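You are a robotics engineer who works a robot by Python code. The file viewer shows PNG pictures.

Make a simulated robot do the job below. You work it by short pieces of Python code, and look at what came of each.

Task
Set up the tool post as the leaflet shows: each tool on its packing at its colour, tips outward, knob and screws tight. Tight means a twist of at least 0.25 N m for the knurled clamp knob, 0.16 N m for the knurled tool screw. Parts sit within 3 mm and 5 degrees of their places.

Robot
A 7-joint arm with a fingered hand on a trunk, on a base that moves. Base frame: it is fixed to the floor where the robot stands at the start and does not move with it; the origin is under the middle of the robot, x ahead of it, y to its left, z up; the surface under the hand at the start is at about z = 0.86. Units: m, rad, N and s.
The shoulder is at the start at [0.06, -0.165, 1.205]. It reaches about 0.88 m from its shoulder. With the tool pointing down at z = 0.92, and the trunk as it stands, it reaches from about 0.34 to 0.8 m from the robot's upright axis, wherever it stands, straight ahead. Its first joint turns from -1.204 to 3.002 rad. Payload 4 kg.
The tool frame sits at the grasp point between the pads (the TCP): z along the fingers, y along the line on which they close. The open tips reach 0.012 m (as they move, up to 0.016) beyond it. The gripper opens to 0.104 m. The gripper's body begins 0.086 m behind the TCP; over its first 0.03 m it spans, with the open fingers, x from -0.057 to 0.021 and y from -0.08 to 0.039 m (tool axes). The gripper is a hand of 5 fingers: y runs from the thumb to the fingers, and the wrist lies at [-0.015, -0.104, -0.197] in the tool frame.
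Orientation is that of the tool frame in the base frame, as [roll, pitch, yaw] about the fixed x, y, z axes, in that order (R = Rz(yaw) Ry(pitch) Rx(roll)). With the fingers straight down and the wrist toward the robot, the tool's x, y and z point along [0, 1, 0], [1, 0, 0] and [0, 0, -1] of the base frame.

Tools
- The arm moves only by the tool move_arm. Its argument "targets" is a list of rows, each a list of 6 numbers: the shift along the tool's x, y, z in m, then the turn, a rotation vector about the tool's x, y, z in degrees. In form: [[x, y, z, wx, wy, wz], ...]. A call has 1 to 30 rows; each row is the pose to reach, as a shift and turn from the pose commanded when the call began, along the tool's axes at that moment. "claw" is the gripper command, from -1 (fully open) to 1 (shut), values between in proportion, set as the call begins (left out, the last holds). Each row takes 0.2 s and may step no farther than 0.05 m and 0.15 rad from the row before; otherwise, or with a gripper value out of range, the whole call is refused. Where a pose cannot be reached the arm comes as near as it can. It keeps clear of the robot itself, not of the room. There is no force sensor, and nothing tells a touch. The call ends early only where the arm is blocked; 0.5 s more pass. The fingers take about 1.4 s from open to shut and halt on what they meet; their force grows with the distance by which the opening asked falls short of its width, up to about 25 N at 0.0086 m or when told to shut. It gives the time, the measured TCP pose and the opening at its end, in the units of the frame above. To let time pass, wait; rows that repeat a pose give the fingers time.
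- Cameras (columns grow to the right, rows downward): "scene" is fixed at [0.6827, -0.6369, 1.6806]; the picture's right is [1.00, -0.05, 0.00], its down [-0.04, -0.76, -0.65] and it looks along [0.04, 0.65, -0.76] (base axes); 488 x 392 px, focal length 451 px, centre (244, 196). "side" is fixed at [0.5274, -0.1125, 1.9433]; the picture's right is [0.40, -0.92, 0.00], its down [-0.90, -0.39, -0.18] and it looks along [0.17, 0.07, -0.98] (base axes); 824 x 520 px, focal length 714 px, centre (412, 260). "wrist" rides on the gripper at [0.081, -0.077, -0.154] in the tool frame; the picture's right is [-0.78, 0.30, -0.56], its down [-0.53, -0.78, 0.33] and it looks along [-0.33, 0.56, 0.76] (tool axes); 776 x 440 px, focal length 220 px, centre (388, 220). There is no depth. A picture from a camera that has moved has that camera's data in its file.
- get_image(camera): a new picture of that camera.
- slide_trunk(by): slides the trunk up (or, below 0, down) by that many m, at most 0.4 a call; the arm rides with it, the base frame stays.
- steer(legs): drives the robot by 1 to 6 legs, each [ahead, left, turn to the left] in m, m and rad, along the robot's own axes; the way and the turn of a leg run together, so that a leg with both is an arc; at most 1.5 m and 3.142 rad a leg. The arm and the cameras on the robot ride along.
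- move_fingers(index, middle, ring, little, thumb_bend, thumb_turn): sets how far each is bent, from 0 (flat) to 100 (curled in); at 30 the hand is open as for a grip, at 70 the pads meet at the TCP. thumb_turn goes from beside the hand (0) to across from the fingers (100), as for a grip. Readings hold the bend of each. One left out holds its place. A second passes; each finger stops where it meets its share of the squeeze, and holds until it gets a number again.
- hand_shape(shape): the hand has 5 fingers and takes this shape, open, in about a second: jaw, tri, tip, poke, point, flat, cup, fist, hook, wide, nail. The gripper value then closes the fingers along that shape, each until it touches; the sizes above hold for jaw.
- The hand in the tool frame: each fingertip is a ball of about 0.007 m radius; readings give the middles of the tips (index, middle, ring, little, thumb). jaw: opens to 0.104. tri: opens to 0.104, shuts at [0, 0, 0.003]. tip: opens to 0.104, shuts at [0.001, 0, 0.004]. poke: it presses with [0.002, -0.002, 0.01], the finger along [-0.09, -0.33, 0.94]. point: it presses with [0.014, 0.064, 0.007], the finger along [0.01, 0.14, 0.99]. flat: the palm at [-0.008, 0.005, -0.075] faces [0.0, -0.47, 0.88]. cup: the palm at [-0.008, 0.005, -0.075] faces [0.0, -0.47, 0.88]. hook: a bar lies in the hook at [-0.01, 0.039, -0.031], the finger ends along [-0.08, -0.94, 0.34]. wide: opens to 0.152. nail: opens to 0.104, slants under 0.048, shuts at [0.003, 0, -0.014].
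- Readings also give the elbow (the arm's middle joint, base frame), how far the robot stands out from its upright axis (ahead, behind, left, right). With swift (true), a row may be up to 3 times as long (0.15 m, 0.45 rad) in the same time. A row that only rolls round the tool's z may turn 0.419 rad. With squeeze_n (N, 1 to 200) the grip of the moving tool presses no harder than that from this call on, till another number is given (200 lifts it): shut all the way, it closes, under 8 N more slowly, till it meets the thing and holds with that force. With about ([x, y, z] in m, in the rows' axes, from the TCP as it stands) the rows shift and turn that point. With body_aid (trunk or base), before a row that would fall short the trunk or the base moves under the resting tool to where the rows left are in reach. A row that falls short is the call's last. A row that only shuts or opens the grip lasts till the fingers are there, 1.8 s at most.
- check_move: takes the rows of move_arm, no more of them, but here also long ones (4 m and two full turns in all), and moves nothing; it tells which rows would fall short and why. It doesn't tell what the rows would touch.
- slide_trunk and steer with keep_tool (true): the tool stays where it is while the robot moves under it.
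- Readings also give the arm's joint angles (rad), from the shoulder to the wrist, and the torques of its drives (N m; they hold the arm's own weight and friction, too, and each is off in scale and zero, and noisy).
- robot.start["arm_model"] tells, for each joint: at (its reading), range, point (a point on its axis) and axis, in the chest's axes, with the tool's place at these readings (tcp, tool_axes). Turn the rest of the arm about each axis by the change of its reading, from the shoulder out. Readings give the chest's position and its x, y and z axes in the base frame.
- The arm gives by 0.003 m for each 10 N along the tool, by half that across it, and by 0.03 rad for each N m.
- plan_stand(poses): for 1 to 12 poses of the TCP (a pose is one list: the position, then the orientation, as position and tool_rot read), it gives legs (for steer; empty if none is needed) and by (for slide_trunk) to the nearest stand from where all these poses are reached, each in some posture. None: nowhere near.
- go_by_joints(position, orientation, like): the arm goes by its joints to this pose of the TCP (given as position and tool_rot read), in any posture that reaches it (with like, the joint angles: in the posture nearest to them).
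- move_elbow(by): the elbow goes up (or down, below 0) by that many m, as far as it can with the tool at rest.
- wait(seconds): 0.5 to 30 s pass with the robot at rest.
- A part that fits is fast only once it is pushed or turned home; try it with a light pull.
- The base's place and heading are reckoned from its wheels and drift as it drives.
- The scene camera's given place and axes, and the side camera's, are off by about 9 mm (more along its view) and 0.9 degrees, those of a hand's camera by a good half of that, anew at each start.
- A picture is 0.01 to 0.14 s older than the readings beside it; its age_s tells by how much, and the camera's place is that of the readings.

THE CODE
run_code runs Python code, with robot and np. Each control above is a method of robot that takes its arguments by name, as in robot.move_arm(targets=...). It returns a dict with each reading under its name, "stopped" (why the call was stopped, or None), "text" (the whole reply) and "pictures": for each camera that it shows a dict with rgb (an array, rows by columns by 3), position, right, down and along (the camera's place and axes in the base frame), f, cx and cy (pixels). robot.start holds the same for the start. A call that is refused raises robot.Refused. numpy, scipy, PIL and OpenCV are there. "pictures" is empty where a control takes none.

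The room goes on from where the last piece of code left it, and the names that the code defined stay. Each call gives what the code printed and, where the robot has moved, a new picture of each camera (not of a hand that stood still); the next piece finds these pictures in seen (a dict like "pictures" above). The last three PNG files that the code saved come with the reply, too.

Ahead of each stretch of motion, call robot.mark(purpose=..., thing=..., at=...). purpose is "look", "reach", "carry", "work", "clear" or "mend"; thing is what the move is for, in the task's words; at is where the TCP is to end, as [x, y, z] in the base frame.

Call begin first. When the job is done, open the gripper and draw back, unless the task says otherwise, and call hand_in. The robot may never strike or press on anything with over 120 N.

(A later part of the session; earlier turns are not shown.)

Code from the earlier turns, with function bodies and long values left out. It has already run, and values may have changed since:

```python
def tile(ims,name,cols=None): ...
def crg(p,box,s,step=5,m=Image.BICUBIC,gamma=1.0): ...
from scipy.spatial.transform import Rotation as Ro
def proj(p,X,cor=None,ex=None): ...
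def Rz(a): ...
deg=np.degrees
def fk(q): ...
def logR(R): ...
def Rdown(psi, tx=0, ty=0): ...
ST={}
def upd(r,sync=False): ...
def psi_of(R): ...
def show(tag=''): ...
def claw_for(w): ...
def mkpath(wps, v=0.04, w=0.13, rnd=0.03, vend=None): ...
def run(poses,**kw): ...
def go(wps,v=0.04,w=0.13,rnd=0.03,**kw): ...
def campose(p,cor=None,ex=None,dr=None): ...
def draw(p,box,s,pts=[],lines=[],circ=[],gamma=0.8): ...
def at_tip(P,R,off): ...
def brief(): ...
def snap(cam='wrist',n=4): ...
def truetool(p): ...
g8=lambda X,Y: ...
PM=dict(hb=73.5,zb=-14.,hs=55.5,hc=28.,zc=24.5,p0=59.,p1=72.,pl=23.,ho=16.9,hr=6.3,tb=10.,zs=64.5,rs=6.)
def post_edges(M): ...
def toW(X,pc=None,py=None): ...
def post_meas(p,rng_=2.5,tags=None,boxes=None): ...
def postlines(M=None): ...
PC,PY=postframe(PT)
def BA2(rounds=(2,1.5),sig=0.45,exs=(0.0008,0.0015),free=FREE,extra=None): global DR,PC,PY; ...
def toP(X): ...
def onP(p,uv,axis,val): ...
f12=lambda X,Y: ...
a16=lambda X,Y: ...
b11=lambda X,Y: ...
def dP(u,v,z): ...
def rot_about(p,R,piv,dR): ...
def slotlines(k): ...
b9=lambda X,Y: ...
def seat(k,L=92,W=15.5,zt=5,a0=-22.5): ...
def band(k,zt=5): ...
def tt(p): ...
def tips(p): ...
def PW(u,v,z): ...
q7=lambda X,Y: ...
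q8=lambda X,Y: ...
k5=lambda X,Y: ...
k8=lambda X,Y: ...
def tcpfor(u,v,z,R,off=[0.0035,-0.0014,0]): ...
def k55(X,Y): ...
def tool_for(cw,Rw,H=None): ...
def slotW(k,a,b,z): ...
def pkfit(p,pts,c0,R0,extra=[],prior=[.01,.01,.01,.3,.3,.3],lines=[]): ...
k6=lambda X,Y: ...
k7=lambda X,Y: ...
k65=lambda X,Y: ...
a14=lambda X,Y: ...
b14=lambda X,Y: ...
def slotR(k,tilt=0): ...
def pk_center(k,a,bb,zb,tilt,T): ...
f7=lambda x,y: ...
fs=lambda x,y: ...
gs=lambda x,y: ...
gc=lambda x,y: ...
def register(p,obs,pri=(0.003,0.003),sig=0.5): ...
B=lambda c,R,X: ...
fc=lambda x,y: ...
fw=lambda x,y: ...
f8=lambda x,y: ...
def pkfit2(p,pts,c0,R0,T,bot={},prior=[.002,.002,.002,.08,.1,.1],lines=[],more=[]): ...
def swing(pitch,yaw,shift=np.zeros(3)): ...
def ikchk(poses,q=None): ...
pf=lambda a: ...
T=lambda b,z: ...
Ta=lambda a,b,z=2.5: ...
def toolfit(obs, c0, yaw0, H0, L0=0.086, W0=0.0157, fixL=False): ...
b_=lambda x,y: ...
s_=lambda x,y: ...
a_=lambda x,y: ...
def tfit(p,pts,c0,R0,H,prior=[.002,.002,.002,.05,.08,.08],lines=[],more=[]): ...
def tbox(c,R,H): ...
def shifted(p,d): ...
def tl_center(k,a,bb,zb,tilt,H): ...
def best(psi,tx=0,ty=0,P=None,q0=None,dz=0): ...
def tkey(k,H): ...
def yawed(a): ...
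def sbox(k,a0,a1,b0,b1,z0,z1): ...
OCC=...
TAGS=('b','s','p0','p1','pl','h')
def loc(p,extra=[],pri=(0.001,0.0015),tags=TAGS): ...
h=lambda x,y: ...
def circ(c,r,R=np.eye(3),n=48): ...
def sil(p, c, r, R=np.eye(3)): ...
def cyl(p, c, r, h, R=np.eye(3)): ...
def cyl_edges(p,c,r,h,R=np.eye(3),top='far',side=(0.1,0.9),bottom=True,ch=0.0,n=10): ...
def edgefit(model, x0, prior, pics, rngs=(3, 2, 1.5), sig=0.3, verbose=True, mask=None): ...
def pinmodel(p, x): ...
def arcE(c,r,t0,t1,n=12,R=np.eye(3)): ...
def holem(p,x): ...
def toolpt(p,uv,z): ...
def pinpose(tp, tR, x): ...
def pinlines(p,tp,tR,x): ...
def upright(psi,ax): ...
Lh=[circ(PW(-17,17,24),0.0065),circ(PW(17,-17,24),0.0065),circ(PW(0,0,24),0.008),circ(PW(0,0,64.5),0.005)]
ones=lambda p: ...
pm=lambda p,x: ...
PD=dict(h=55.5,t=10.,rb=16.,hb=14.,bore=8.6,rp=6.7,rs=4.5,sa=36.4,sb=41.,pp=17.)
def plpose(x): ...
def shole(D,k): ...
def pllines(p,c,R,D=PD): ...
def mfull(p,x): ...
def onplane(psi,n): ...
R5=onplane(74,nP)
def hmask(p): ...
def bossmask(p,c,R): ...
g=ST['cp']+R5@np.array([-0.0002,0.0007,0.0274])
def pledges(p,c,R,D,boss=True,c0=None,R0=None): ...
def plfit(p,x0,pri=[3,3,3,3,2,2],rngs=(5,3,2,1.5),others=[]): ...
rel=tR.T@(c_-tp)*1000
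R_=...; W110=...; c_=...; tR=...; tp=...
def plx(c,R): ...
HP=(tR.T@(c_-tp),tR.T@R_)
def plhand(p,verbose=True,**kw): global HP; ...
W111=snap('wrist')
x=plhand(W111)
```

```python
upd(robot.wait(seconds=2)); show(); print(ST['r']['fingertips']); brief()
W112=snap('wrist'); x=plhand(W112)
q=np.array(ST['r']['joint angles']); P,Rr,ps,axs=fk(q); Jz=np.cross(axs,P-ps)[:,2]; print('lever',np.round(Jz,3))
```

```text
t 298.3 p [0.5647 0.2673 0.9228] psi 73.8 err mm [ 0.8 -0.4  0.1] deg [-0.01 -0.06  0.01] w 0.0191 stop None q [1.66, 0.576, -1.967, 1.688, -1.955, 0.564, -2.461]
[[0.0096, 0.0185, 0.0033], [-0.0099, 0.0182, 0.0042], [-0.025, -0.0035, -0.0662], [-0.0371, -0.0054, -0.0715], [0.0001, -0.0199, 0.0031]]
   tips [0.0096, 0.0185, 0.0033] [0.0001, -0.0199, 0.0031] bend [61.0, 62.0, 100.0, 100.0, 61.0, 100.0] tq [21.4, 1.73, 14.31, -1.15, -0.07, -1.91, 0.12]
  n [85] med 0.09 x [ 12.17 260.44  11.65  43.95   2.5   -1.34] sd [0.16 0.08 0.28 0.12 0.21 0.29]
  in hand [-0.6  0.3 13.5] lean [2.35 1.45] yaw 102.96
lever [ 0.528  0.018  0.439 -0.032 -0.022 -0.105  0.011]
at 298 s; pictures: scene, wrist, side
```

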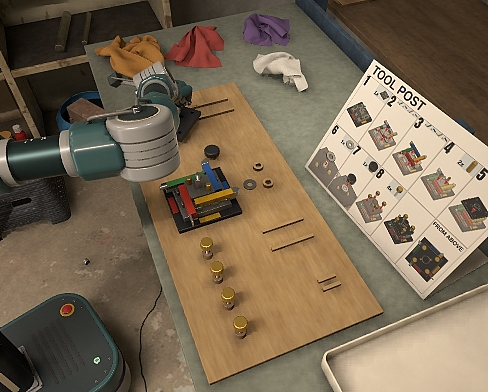

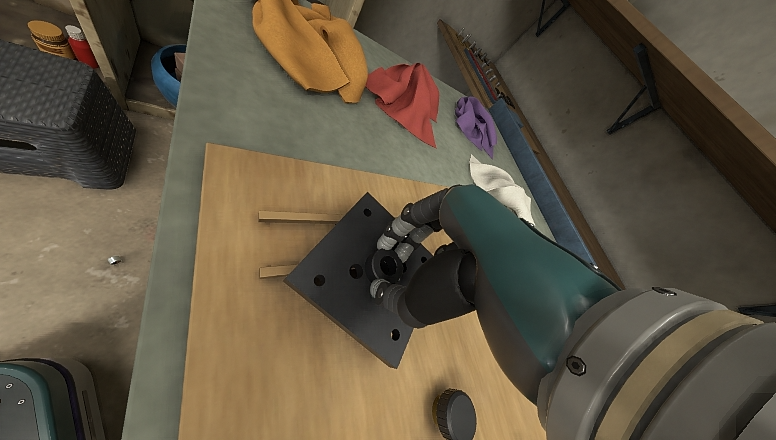

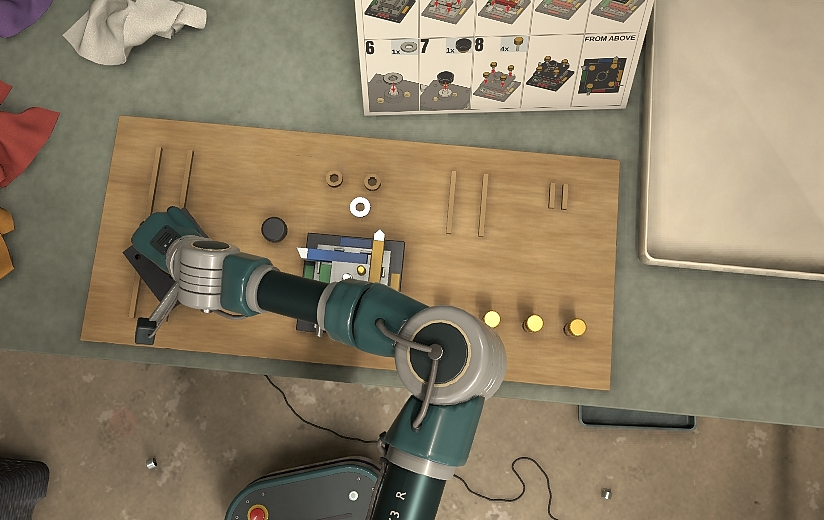

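```python
def tool4plate(c,R):
    tR=R@HP[1].T; return c-tR@HP[0],tR
pt,Rt=tool4plate(PW(0,0,84),Rz(PY)); print(psi_of(Rt))
R6=Rdown(psi_of(Rt),0.4,-0.4); hov=at_tip(PW(0,0,85),R6,HP[0])-np.array([-0.001,0.0003,0.0003])
Rm=R5@Ro.from_rotvec(0.25*logR(R5.T@R6)).as_matrix(); Rm2=R5@Ro.from_rotvec(0.6*logR(R5.T@R6)).as_matrix()
wps=[(PW(10,225,70),Rm),(PW(5,130,102),Rm2),(hov,R6)]
path=mkpath(wps,v=0.016,w=0.06,rnd=0.03)
# softer start and stop
def soft(wps,T,rnd=0.03):
    d=mkpath(wps,v=0.001,w=0.004,rnd=rnd); n=len(d); s=np.linspace(0,1,T+1)[1:]; s=s-np.sin(2*np.pi*s)/(2*np.pi)*0.85
    return [d[min(n-1,max(0,int(round(k*n))-1))] for k in s]
path=soft(wps,20); print(len(path)); ikchk(path); print(np.round([toP(p) for p,_ in path]))
run(path); show(); print(ST['r']['fingertips']); brief()
W113=snap('wrist'); S=snap('side'); C=snap('scene'); x=plhand(W113)
draw(W113,(200,170,470,420),4,lines=pllines(W113,*plpose(x)),gamma=0.6).save('a.png')
```

```text
29.784687029182493
20
ik [(True, np.float64(0.52)), (True, np.float64(0.56)), (True, np.float64(0.62)), (True, np.float64(0.66)), (True, np.float64(0.56)), (True, np.float64(0.47)), (True, np.float64(0.41)), (True, np.float64(0.38)), (True, np.float64(0.36)), (True, np.float64(0.36))] (True, np.float64(0.36)) [ 1.65  1.24 -1.69  2.16 -2.14  1.19 -2.04]
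[[ 11. 259.  26.]
 [ 11. 257.  29.]
 [ 11. 253.  34.]
 [ 11. 248.  40.]
 [ 11. 240.  50.]
 [ 10. 229.  61.]
 [  9. 212.  73.]
 [  8. 191.  81.]
 [  7. 168.  89.]
 [  6. 142.  97.]
 [  5. 116. 101.]
 [  4.  91. 101.]
 [  3.  68. 100.]
 [  2.  48. 100.]
 [  2.  32.  99.]
 [  1.  19.  99.]
 [  1.  11.  98.]
 [  1.   5.  98.]
 [  1.   1.  98.]
 [  1.   0.  98.]]
 t 303.3 p [0.629  0.0159 0.996 ] psi 29.9 err mm [ 0.   0.3 -0.3] deg [-0.25  0.11 -0.08] w 0.0188 stop None q [1.937, 1.203, -2.016, 2.166, -2.121, 1.112, -1.965]
[[0.0096, 0.0181, 0.0033], [-0.0077, 0.0185, 0.0033], [-0.025, -0.0035, -0.0662], [-0.0371, -0.0054, -0.0715], [0.0001, -0.0199, 0.0031]]
   tips [0.0096, 0.0181, 0.0033] [0.0001, -0.0199, 0.0031] bend [61.0, 61.0, 100.0, 100.0, 61.0, 100.0] tq [14.15, -2.26, 11.99, -0.6, -1.09, -0.99, 0.17]
  n [86] med 0.14 x [ 0.45 -0.14 83.95  1.38 -2.21  0.67] sd [0.13 0.16 0.3  0.13 0.3  0.25]
  in hand [ 0.3  0.3 13.8] lean [1.66 1.03] yaw 101.65
at 303 s; pictures: scene, wrist, side, a.png
```

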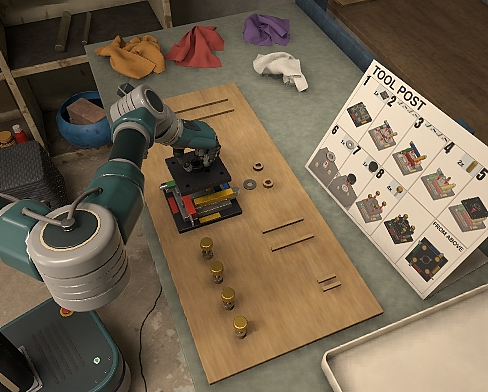

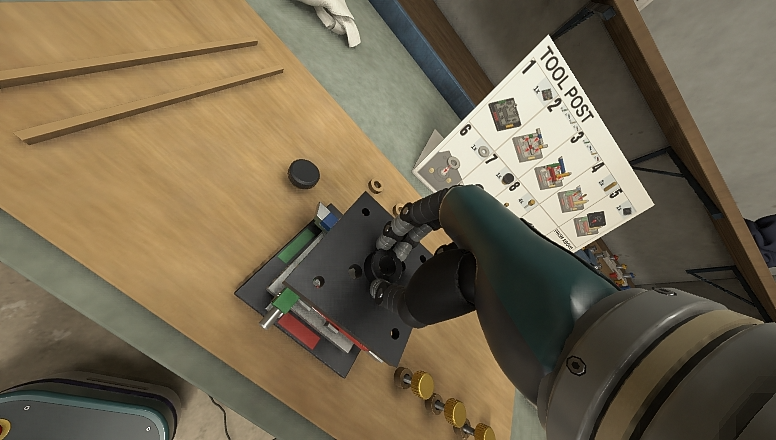

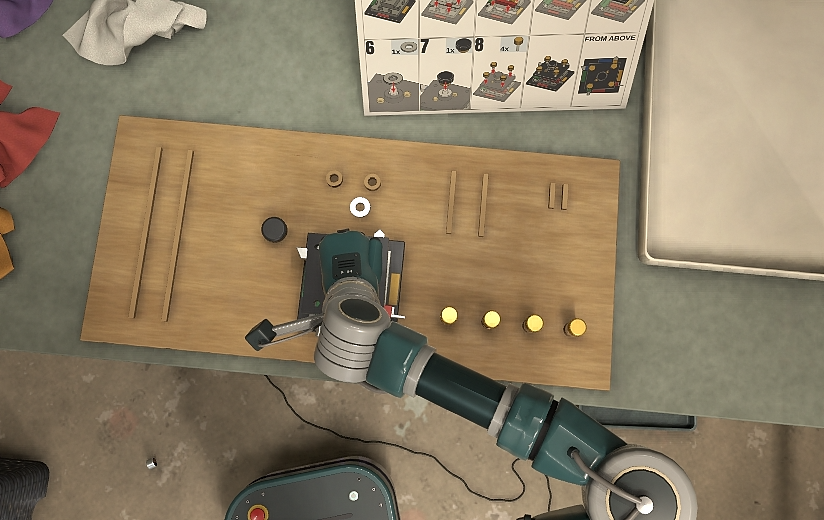

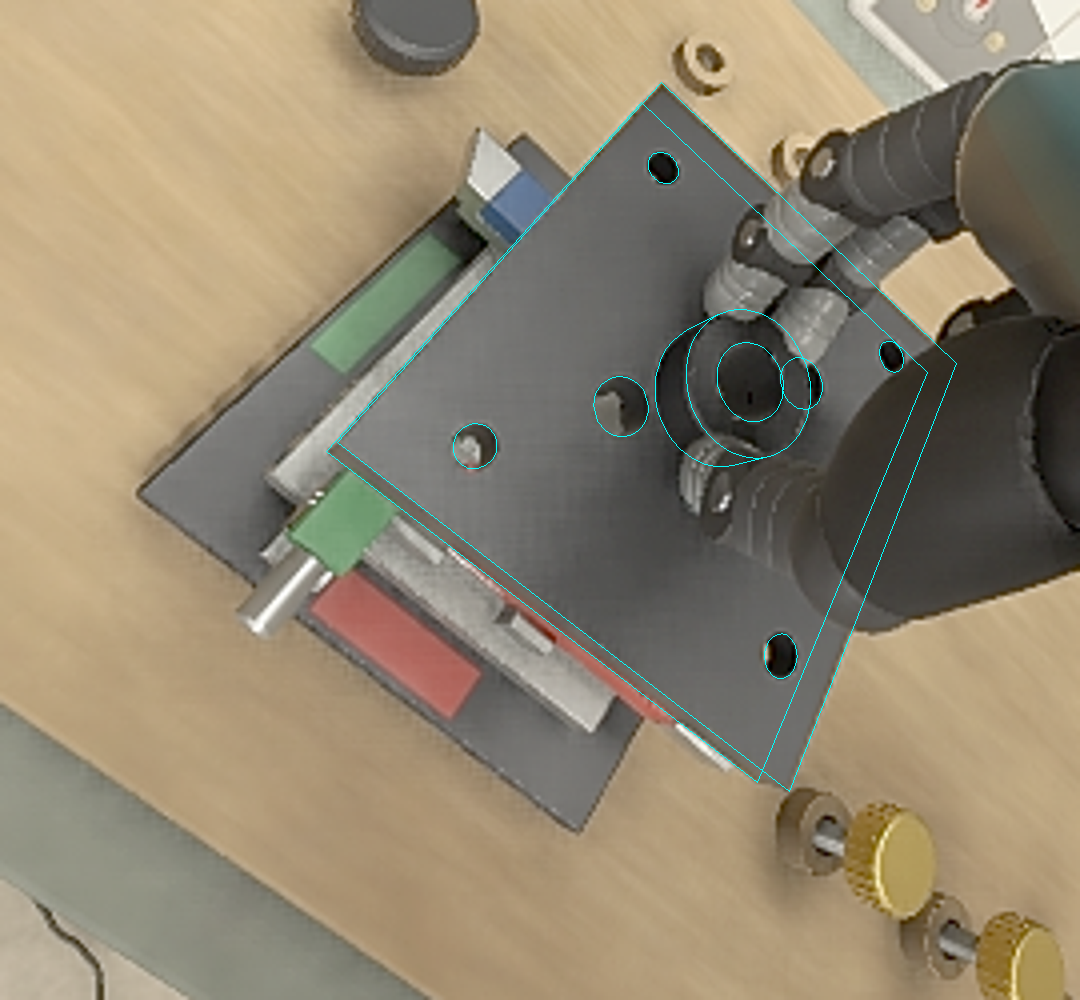

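```python
def plbox(z): return [([-59,-59,z-13.5],[59,59,z+2])]
def plreport(p,z):
    tp,tR=loc(p,plbox(z)); x=plhand(p); c,R=plpose(x)
    print('  plate',np.round(x,2),'bore bottom',np.round(toP(c-R[:,2]*0.0115),2),'bore top',np.round(toP(c+R[:,2]*0.0137),2),'pinholes',np.round(toP(c+R@np.array([17,-17,-11.5])/1000),1),np.round(toP(c+R@np.array([-17,17,-11.5])/1000),1)); return x
x=plreport(W113,84)
i,uv,n=post_meas(W113,1.5,tags=TAGS,boxes=OCC+plbox(84)); X=toW(post_edges(PM)[0])[i]
draw(W113,(200,170,470,420),4,pts=list(X),gamma=0.6).save('a.png')
uv=proj(C,PW(0,0,50)).astype(int); draw(C,(uv[0]-45,uv[1]-45,uv[0]+45,uv[1]+45),11,lines=pllines(C,*plpose(x))+Lh,gamma=0.6).save('b.png')
```

```text
locate n 107 med 0.22 ex [-0.6  0.2  0.6  0.1 -0.1 -1.9]
true [0.6288 0.0152 0.9951] psi 29.99 true-cmd mm [-0.2 -0.4 -1.2] deg [-0.24  0.   -0.2 ]
  n [86] med 0.15 x [ 0.45 -0.   83.11  1.47 -2.26  0.7 ] sd [0.13 0.16 0.3  0.13 0.3  0.25]
  in hand [ 0.3  0.3 13.8] lean [1.64 1.03] yaw 101.65
  plate [ 0.45 -0.   83.11  1.47 -2.26  0.7 ] bore bottom [ 0.31 -0.45 71.62] bore top [ 0.62  0.54 96.8 ] pinholes [ 17.7 -17.   72.1] [-17.1  16.1  71.2]
at 303 s; pictures: a.png, b.png
```

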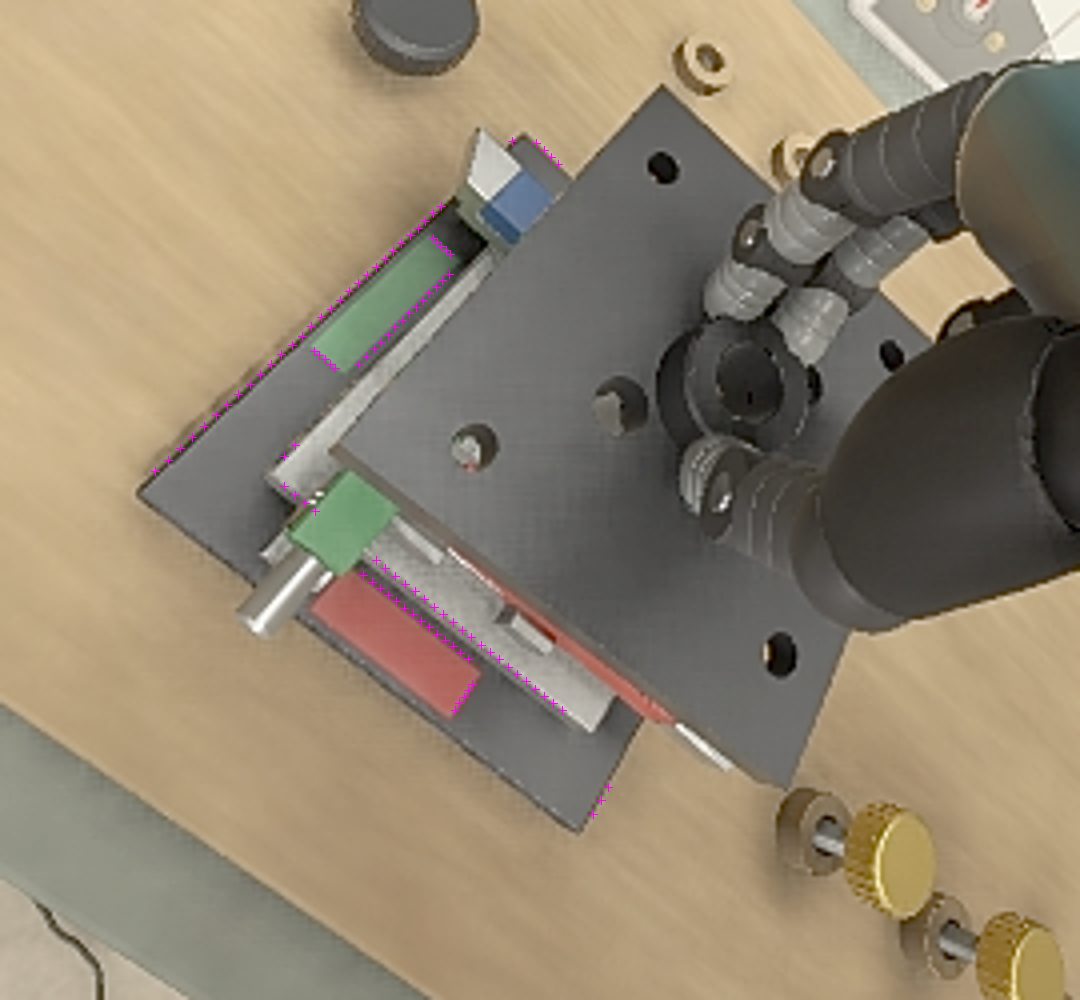

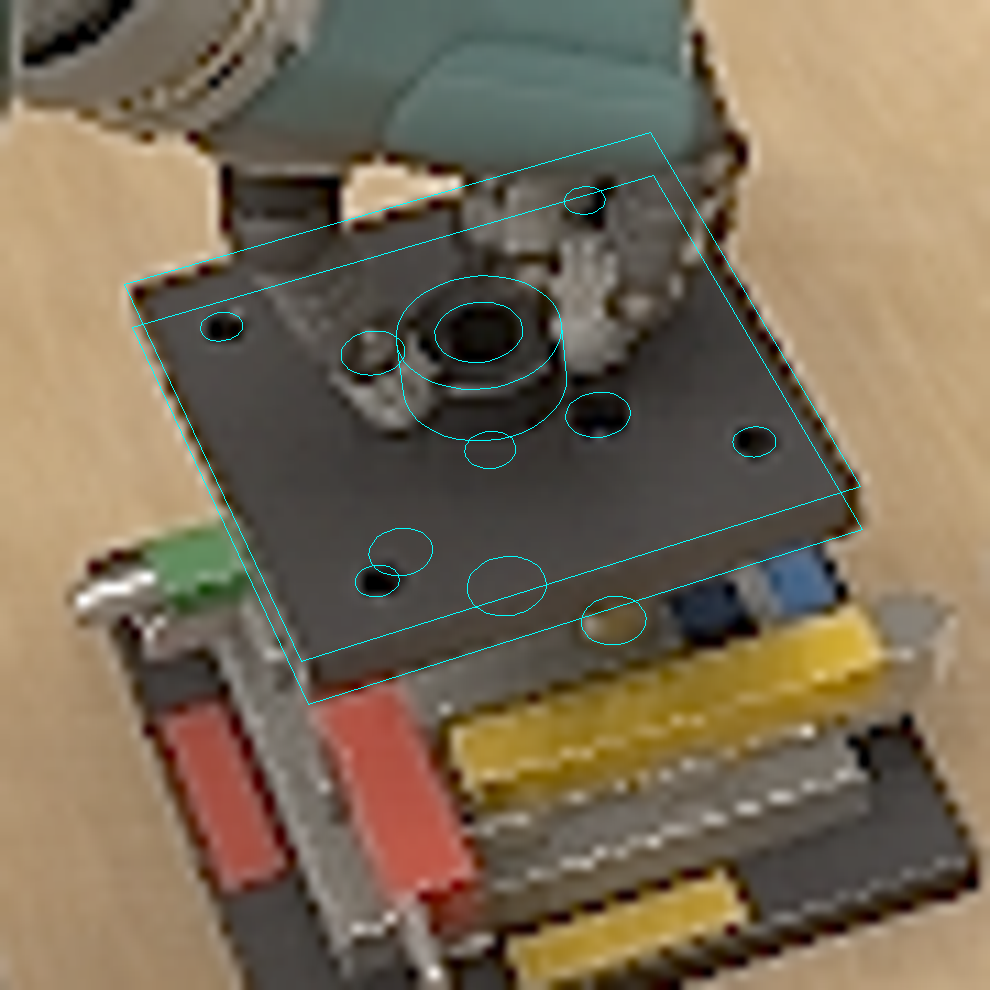

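```python
def moveplate(x,xt):
    c,R=plpose(x); ct,Rt=plpose(xt); dR=Rt@R.T; return ct+dR@(ST['cp']-c),dR@ST['cR']
p1,R7=moveplate(x,[0,0,77,0,0,0]); p2=p1+[0,0,-0.012]
Rh=ST['cR']@Ro.from_rotvec(0.5*logR(ST['cR'].T@R7)).as_matrix()
run([((ST['cp']+p1)/2,Rh),(p1,R7),(p1+[0,0,-0.005],R7),(p1+[0,0,-0.009],R7),(p2,R7)]); show(); brief()
W114=snap('wrist'); x=plreport(W114,65)
```

```text
t 304.8 p [0.628  0.0157 0.9769] psi 28.2 err mm [-0.5  0.8 -1.3] deg [ 0.   -0.1   0.13] w 0.0189 stop None q [1.885, 1.22, -2.026, 2.178, -2.203, 1.07, -1.887]
   tips [0.0096, 0.0181, 0.0033] [0.0018, -0.019, 0.0029] bend [61.0, 62.0, 100.0, 100.0, 61.0, 100.0] tq [14.5, -2.62, 13.63, -0.33, -1.05, -0.88, 0.16]
  locate n 102 med 0.2 ex [-1.8  0.1 -0.2  0.   0.2 -8.5]
true [0.6281 0.0156 0.9765] psi 28.50 true-cmd mm [-0.5  0.8 -1.7] deg [ 0.04 -0.4  -0.19]
  n [84] med 0.11 x [-0.3   1.55 64.34 -3.42 -0.78 -0.17] sd [0.12 0.15 0.31 0.13 0.34 0.26]
  in hand [ 0.9  0.1 14. ] lean [2.04 0.73] yaw 105.05
  plate [-0.3   1.55 64.34 -3.42 -0.78 -0.17] bore bottom [-0.26  1.4  52.84] bore top [-0.34  1.74 78.04] pinholes [ 15.7 -16.6  53.1] [-16.2  19.4  52.6]
at 305 s; pictures: scene, wrist, side
```

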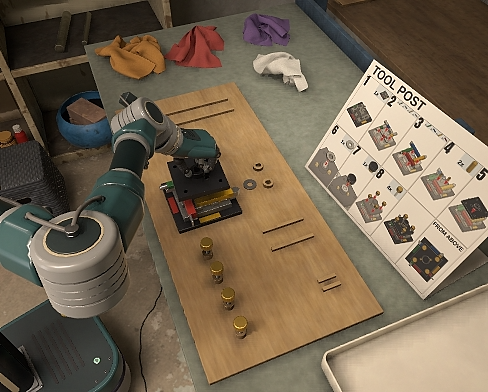

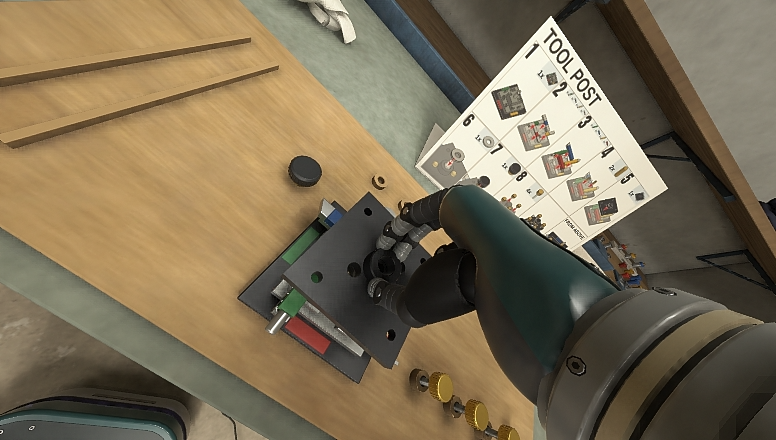

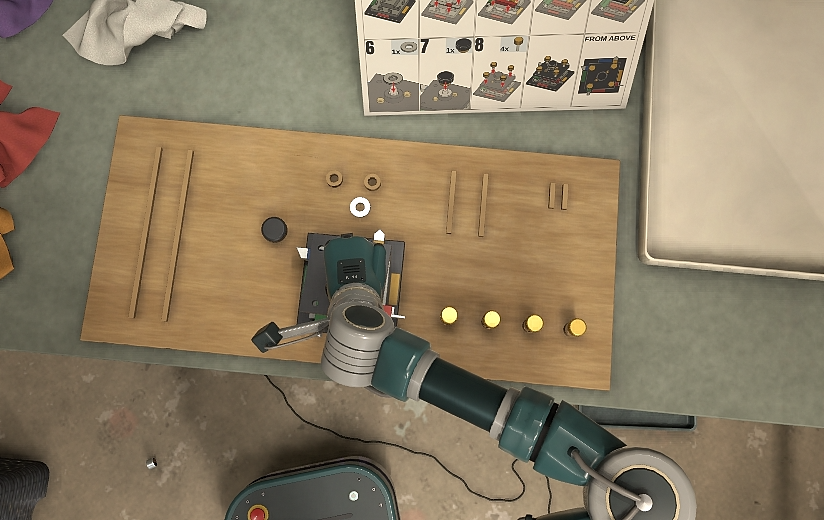

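```python
p1,R7=moveplate(x,[0,0,63.5,0,0,0])
run([(p1,R7),(p1+[0,0,-0.001],R7),(p1+[0,0,-0.004],R7),(p1+[0,0,-0.007],R7),(p1+[0,0,-0.009],R7)]); show(); brief()
W115=snap('wrist'); x=plreport(W115,55)
crg(W115,(335,235,415,305),12,gamma=0.5).save('a.png')
```

```text
t 306.0 p [0.6327 0.0131 0.9736] psi 31.4 err mm [ 3.2 -0.2  5.3] deg [-0.37 -0.1   0.34] w 0.019 stop None q [1.871, 1.246, -2.026, 2.162, -2.192, 1.0, -1.963]
   tips [0.0096, 0.0181, 0.0033] [0.0008, -0.0203, 0.0031] bend [61.0, 62.0, 100.0, 100.0, 61.0, 100.0] tq [8.79, -3.02, 8.05, 0.32, 0.12, -1.0, 0.2]
  locate n 87 med 0.14 ex [ 0.7 -0.6 -0.8  0.2  0.4 -3.1]
true [0.6297 0.0132 0.9724] psi 31.66 true-cmd mm [ 0.2 -0.1  4.1] deg [-0.2  -0.14  0.05]
  n [92] med 0.10 x [ 0.42 -0.53 60.81  1.27  4.5   0.41] sd [0.12 0.14 0.29 0.12 0.27 0.22]
  in hand [ 1.3  0.2 13.5] lean [-2.15  0.21] yaw 103.55
  plate [ 0.42 -0.53 60.81  1.27  4.5   0.41] bore bottom [ 0.34  0.38 49.35] bore top [ 0.52 -1.6  74.47] pinholes [ 17.7 -16.2  47.9] [-17.   16.9  50.8]
at 306 s; pictures: scene, wrist, side, a.png
```

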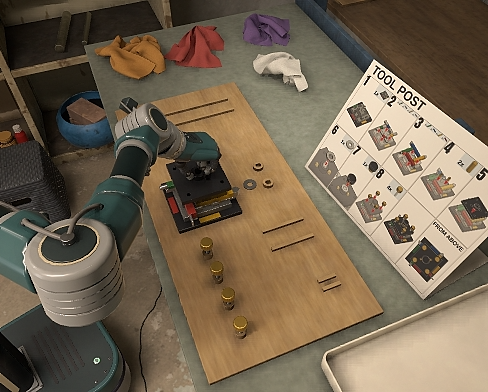

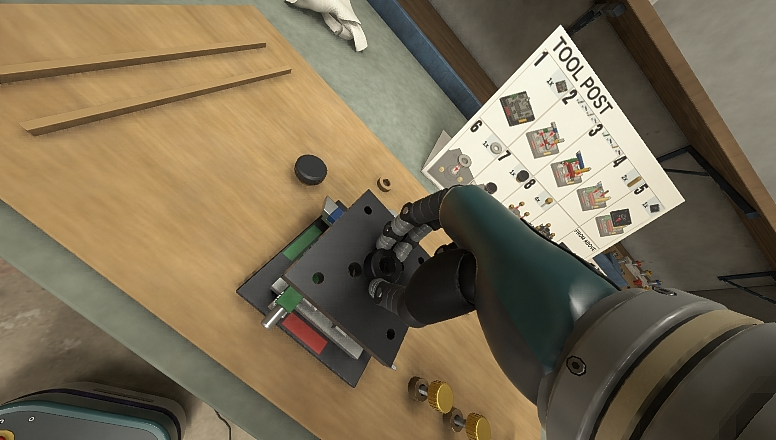

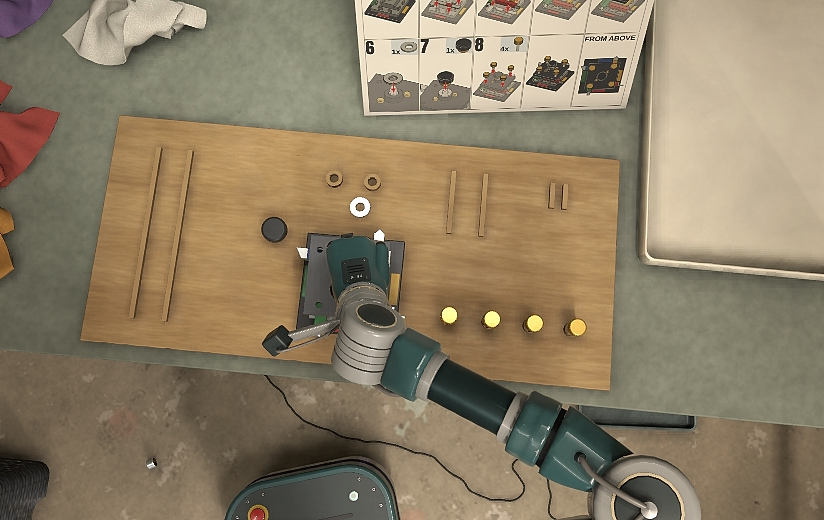

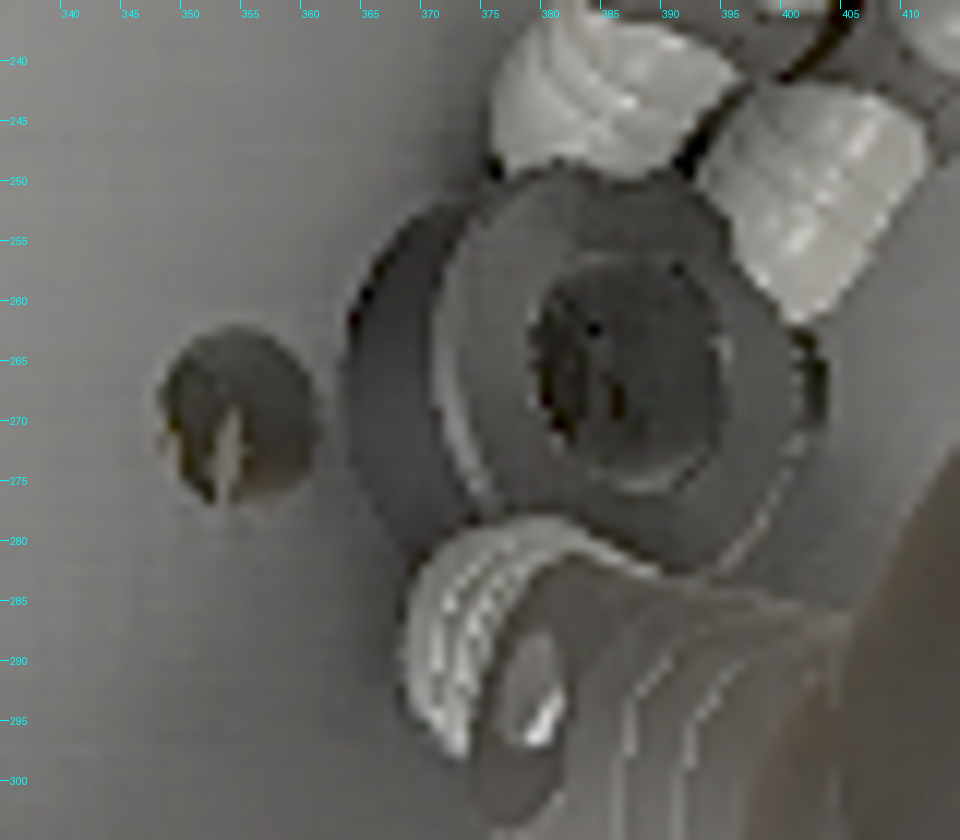

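```python
S=snap('side'); C=snap('scene'); W115b=snap('wrist',8); W115b['ex']=W115['ex']
def enh(p,box,s,lo,hi,lines=[]):
    q=dict(p); q['rgb']=np.clip((np.asarray(p['rgb'],float)-lo)/(hi-lo)*255,0,255); return draw(q,box,s,lines=lines,gamma=0.8)
c,R=plpose(x)
a=enh(W115b,(370,248,405,283),26,0,45); b=enh(W115b,(370,248,405,283),26,0,45,lines=[circ(PW(0,0,64.5),0.005),circ(PW(0,0,63.5),0.006),circ(c+R[:,2]*0.0137,0.0084,R)])
tile([a,b],'a.png')
uv=proj(S,PW(0,0,50)).astype(int); a=draw(S,(uv[0]-60,uv[1]-55,uv[0]+20,uv[1]+60),9,lines=pllines(S,c,R)+[[PW(74.4*i,74.4*j,-14) for i,j in [(1,1),(-1,1),(-1,-1),(1,-1),(1,1)]]],gamma=0.6)
uv=proj(C,PW(0,0,40)).astype(int); b=draw(C,(uv[0]-45,uv[1]-45,uv[0]+45,uv[1]+55),10,lines=pllines(C,c,R)+[[PW(74.4*i,74.4*j,-14) for i,j in [(1,1),(-1,1),(-1,-1),(1,-1),(1,1)]]],gamma=0.6); tile([a,b],'b.png')
```

```text
at 306 s; pictures: a.png, b.png
```

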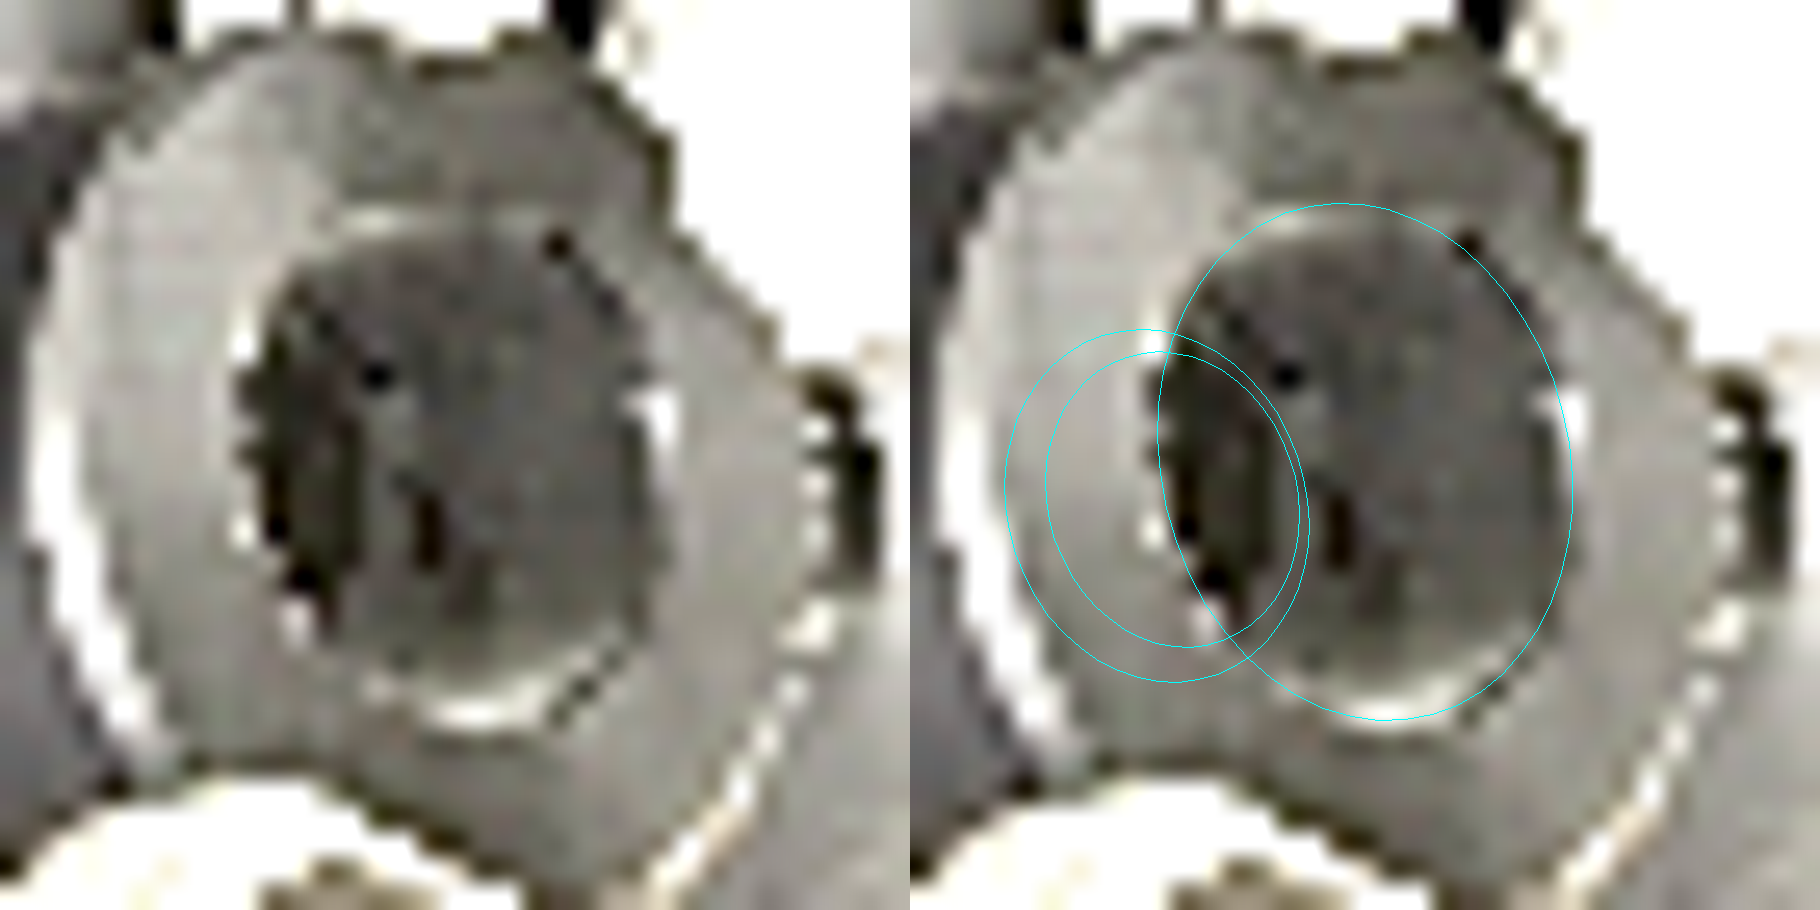

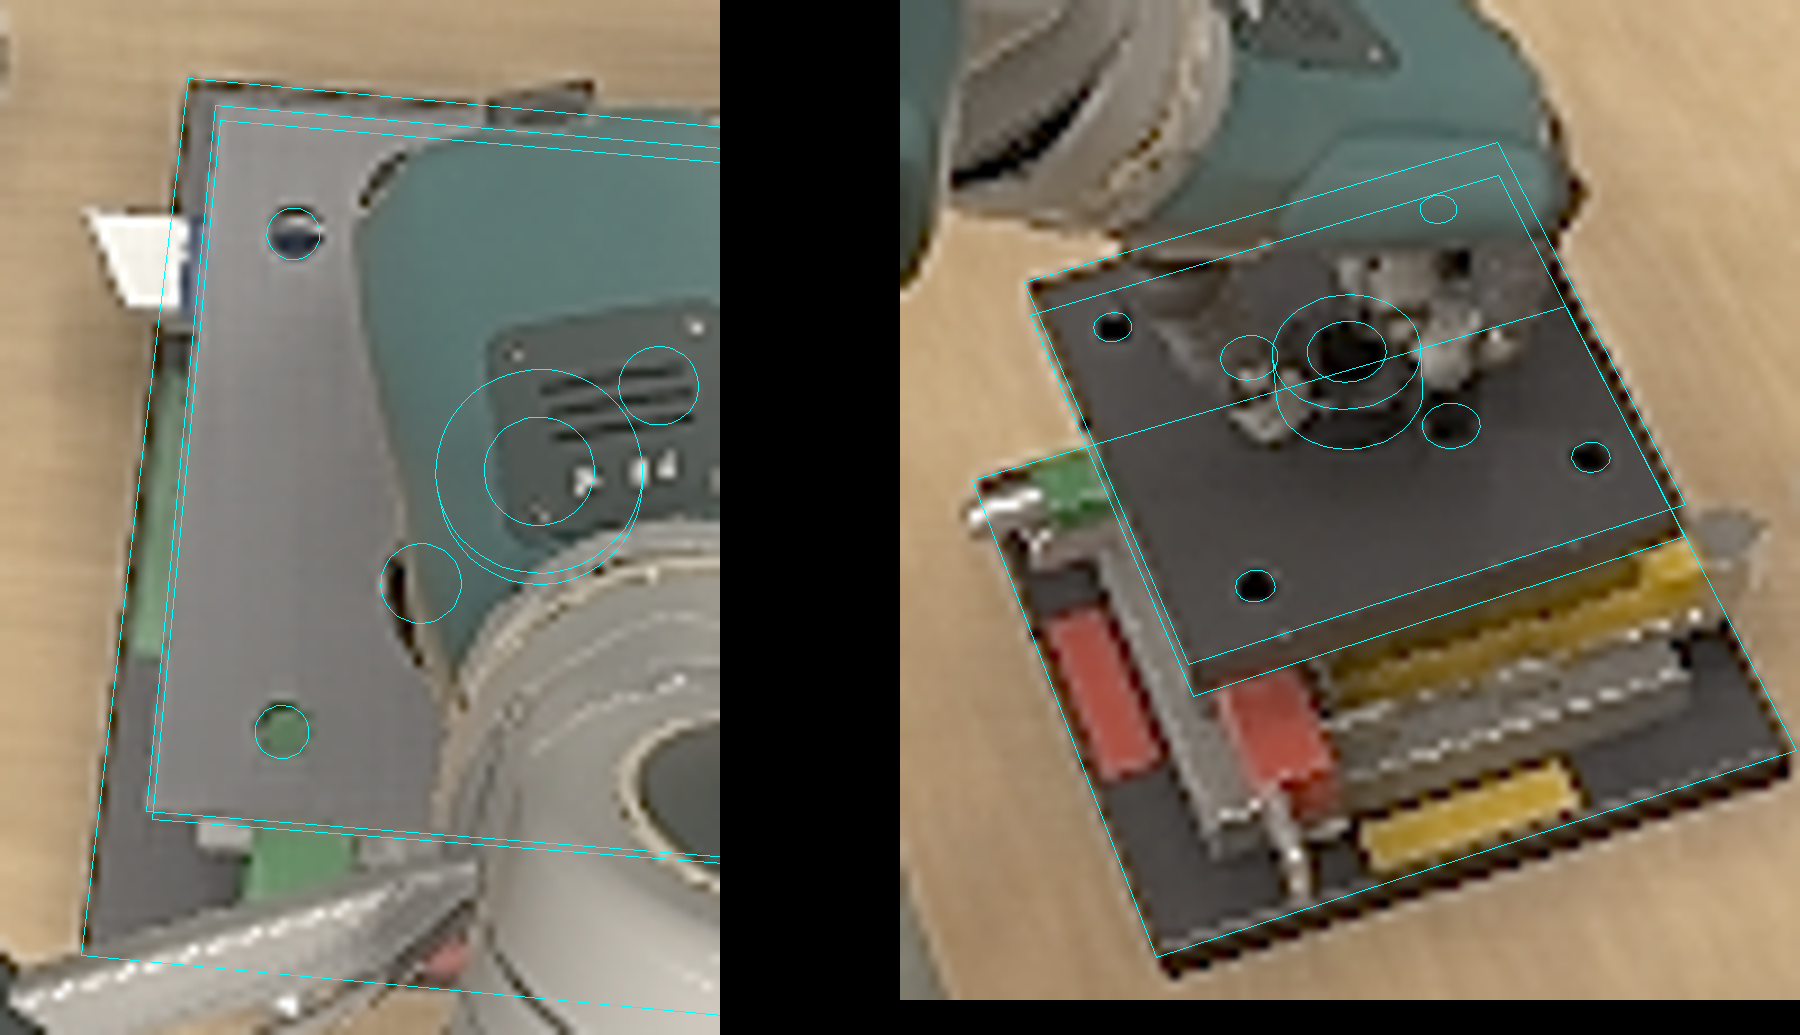

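```python
robot.mark(purpose='mend',thing='top plate',at=list(map(float,ST['cp']+dP(-0.4,1.0,7.5))))
p0=ST['cp'].copy(); R7=ST['cR'].copy()
run([(p0+dP(0,0,4),R7),(p0+dP(-0.2,0.5,6.5),R7),(p0+dP(-0.4,1.0,7.5),R7)]); show(); brief()
W116=snap('wrist'); x=plreport(W116,61)
```

```text
t 307.1 p [0.6299 0.0147 0.9755] psi 31.4 err mm [ 1.1  0.5 -0.3] deg [-0.02 -0.04  0.28] w 0.0188 stop None q [1.876, 1.244, -2.021, 2.168, -2.182, 1.014, -1.965]
   tips [0.0096, 0.0181, 0.0033] [-0.0001, -0.0206, 0.0031] bend [61.0, 62.0, 100.0, 100.0, 61.0, 100.0] tq [14.69, -2.2, 12.92, 0.03, -0.79, -1.14, 0.04]
  locate n 88 med 0.15 ex [-1.4 -0.1  0.8  0.2  0.1 -4.4]
true [0.6284 0.0143 0.9747] psi 31.59 true-cmd mm [-0.5  0.1 -1.1] deg [-0.11 -0.35  0.12]
  n [90] med 0.10 x [-0.4  -0.18 62.47  2.62  0.75 -0.23] sd [0.12 0.14 0.3  0.12 0.29 0.25]
  in hand [ 0.3  0.1 14.2] lean [1.43 0.46] yaw 102.11
  plate [-0.4  -0.18 62.47  2.62  0.75 -0.23] bore bottom [-0.36 -0.03 50.97] bore top [-0.46 -0.36 76.17] pinholes [ 17.4 -16.2  50.8] [-18.1  16.2  51.1]
at 307 s; pictures: scene, wrist, side
```

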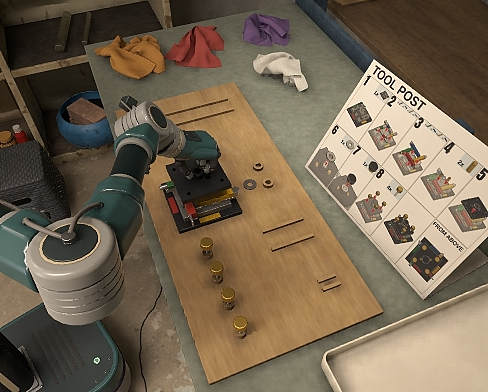

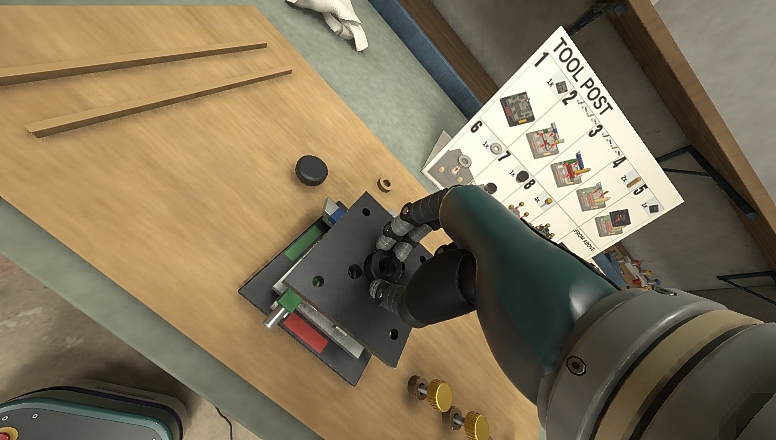

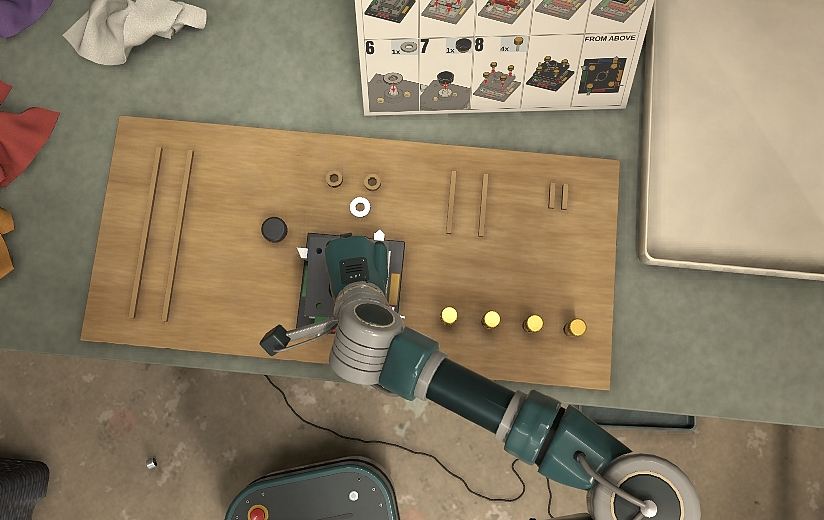

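```python
robot.mark(purpose='carry',thing='top plate',at=list(map(float,PW(0,0,49))))
p1,R7=moveplate(x,[0,0.45,62.4,0.3,0.2,0])
rows=[(p1,R7),(p1+dP(0,0.3,-1.5),R7),(p1+dP(0.4,0.1,-2.6),R7),(p1+dP(0,-0.3,-3.6),R7),(p1+dP(-0.3,0.1,-4.6),R7),(p1+dP(0,0,-5.5),R7)]
run(rows); show(); brief()
W117=snap('wrist'); x=plreport(W117,57)
```

```text
t 308.5 p [0.6293 0.0145 0.9699] psi 29.4 err mm [ 0.3 -0.5 -0.3] deg [-0.21 -0.02  0.01] w 0.0188 stop None q [1.861, 1.227, -2.023, 2.168, -2.206, 1.04, -1.911]
   tips [0.0096, 0.0181, 0.0033] [-0.0001, -0.0206, 0.0031] bend [61.0, 62.0, 100.0, 100.0, 61.0, 100.0] tq [13.77, -2.12, 12.7, -0.17, -1.05, -0.93, 0.18]
  locate n 85 med 0.21 ex [-1.5  0.   0.4  0.1  0.2 -5.6]
true [0.6283 0.015  0.9688] psi 29.70 true-cmd mm [-0.7 -0.  -1.4] deg [-0.02 -0.2  -0.3 ]
  n [86] med 0.08 x [-0.21  0.33 56.33  0.79  0.26 -0.05] sd [0.11 0.14 0.29 0.12 0.28 0.24]
  in hand [ 0.2  0.1 14.4] lean [1.53 0.31] yaw 102.04
  plate [-0.21  0.33 56.33  0.79  0.26 -0.05] bore bottom [-0.2   0.38 44.84] bore top [-0.22  0.27 70.03] pinholes [ 17.  -16.4  44.8] [-17.4  17.1  44.9]
at 309 s; pictures: scene, wrist, side
```

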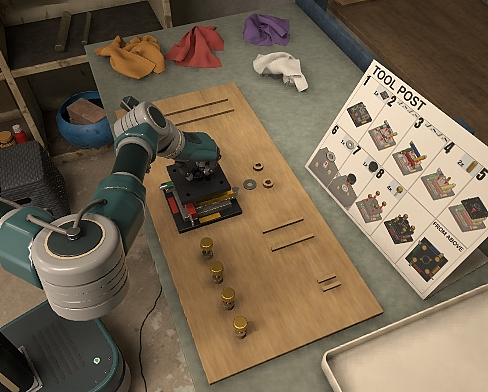

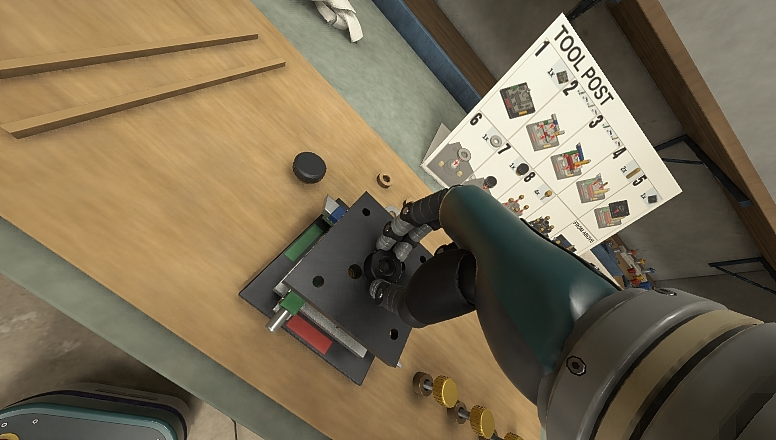

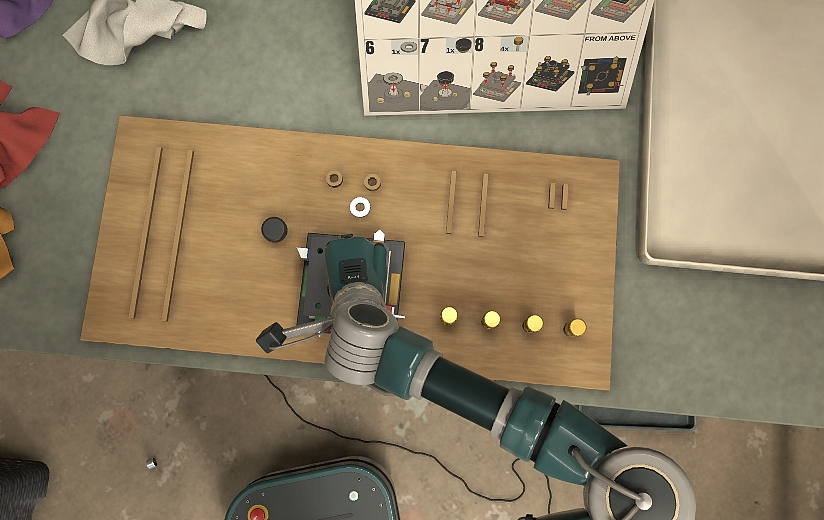

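```python
p1,R7=moveplate(x,[-0.1,0.3,54.8,0.1,0.2,0])
run([(p1+[0,0,-z/1000],R7) for z in (0,2,3.7,5.3,7)]); show(); brief()
W118=snap('wrist'); x=plreport(W118,48)
```

```text
t 310.0 p [0.6289 0.0167 0.9614] psi 28.6 err mm [-0.2  1.7 -0.3] deg [-0.11  0.08  0.06] w 0.0188 stop None q [1.854, 1.215, -2.044, 2.161, -2.231, 1.03, -1.88]
   tips [0.0096, 0.0181, 0.0033] [0.0012, -0.0197, 0.0036] bend [61.0, 62.0, 100.0, 100.0, 61.0, 100.0] tq [14.72, -1.62, 12.73, -0.1, -0.91, -0.89, 0.15]
  locate n 92 med 0.16 ex [-0.3  0.2  1.  -0.1  0.1 -4.3]
true [0.6291 0.0154 0.9606] psi 28.92 true-cmd mm [-0.   0.3 -1.1] deg [ 0.04 -0.06 -0.21]
  n [88] med 0.09 x [ 0.55  0.73 48.02 -1.45  0.43  0.07] sd [0.11 0.14 0.3  0.11 0.29 0.24]
  in hand [ 0.5  0.1 14.4] lean [1.42 0.28] yaw 103.49
  plate [ 0.55  0.73 48.02 -1.45  0.43  0.07] bore bottom [ 0.54  0.82 36.52] bore top [ 0.57  0.63 61.72] pinholes [ 17.1 -16.6  36.4] [-16.   18.2  36.7]
at 310 s; pictures: scene, wrist, side
```

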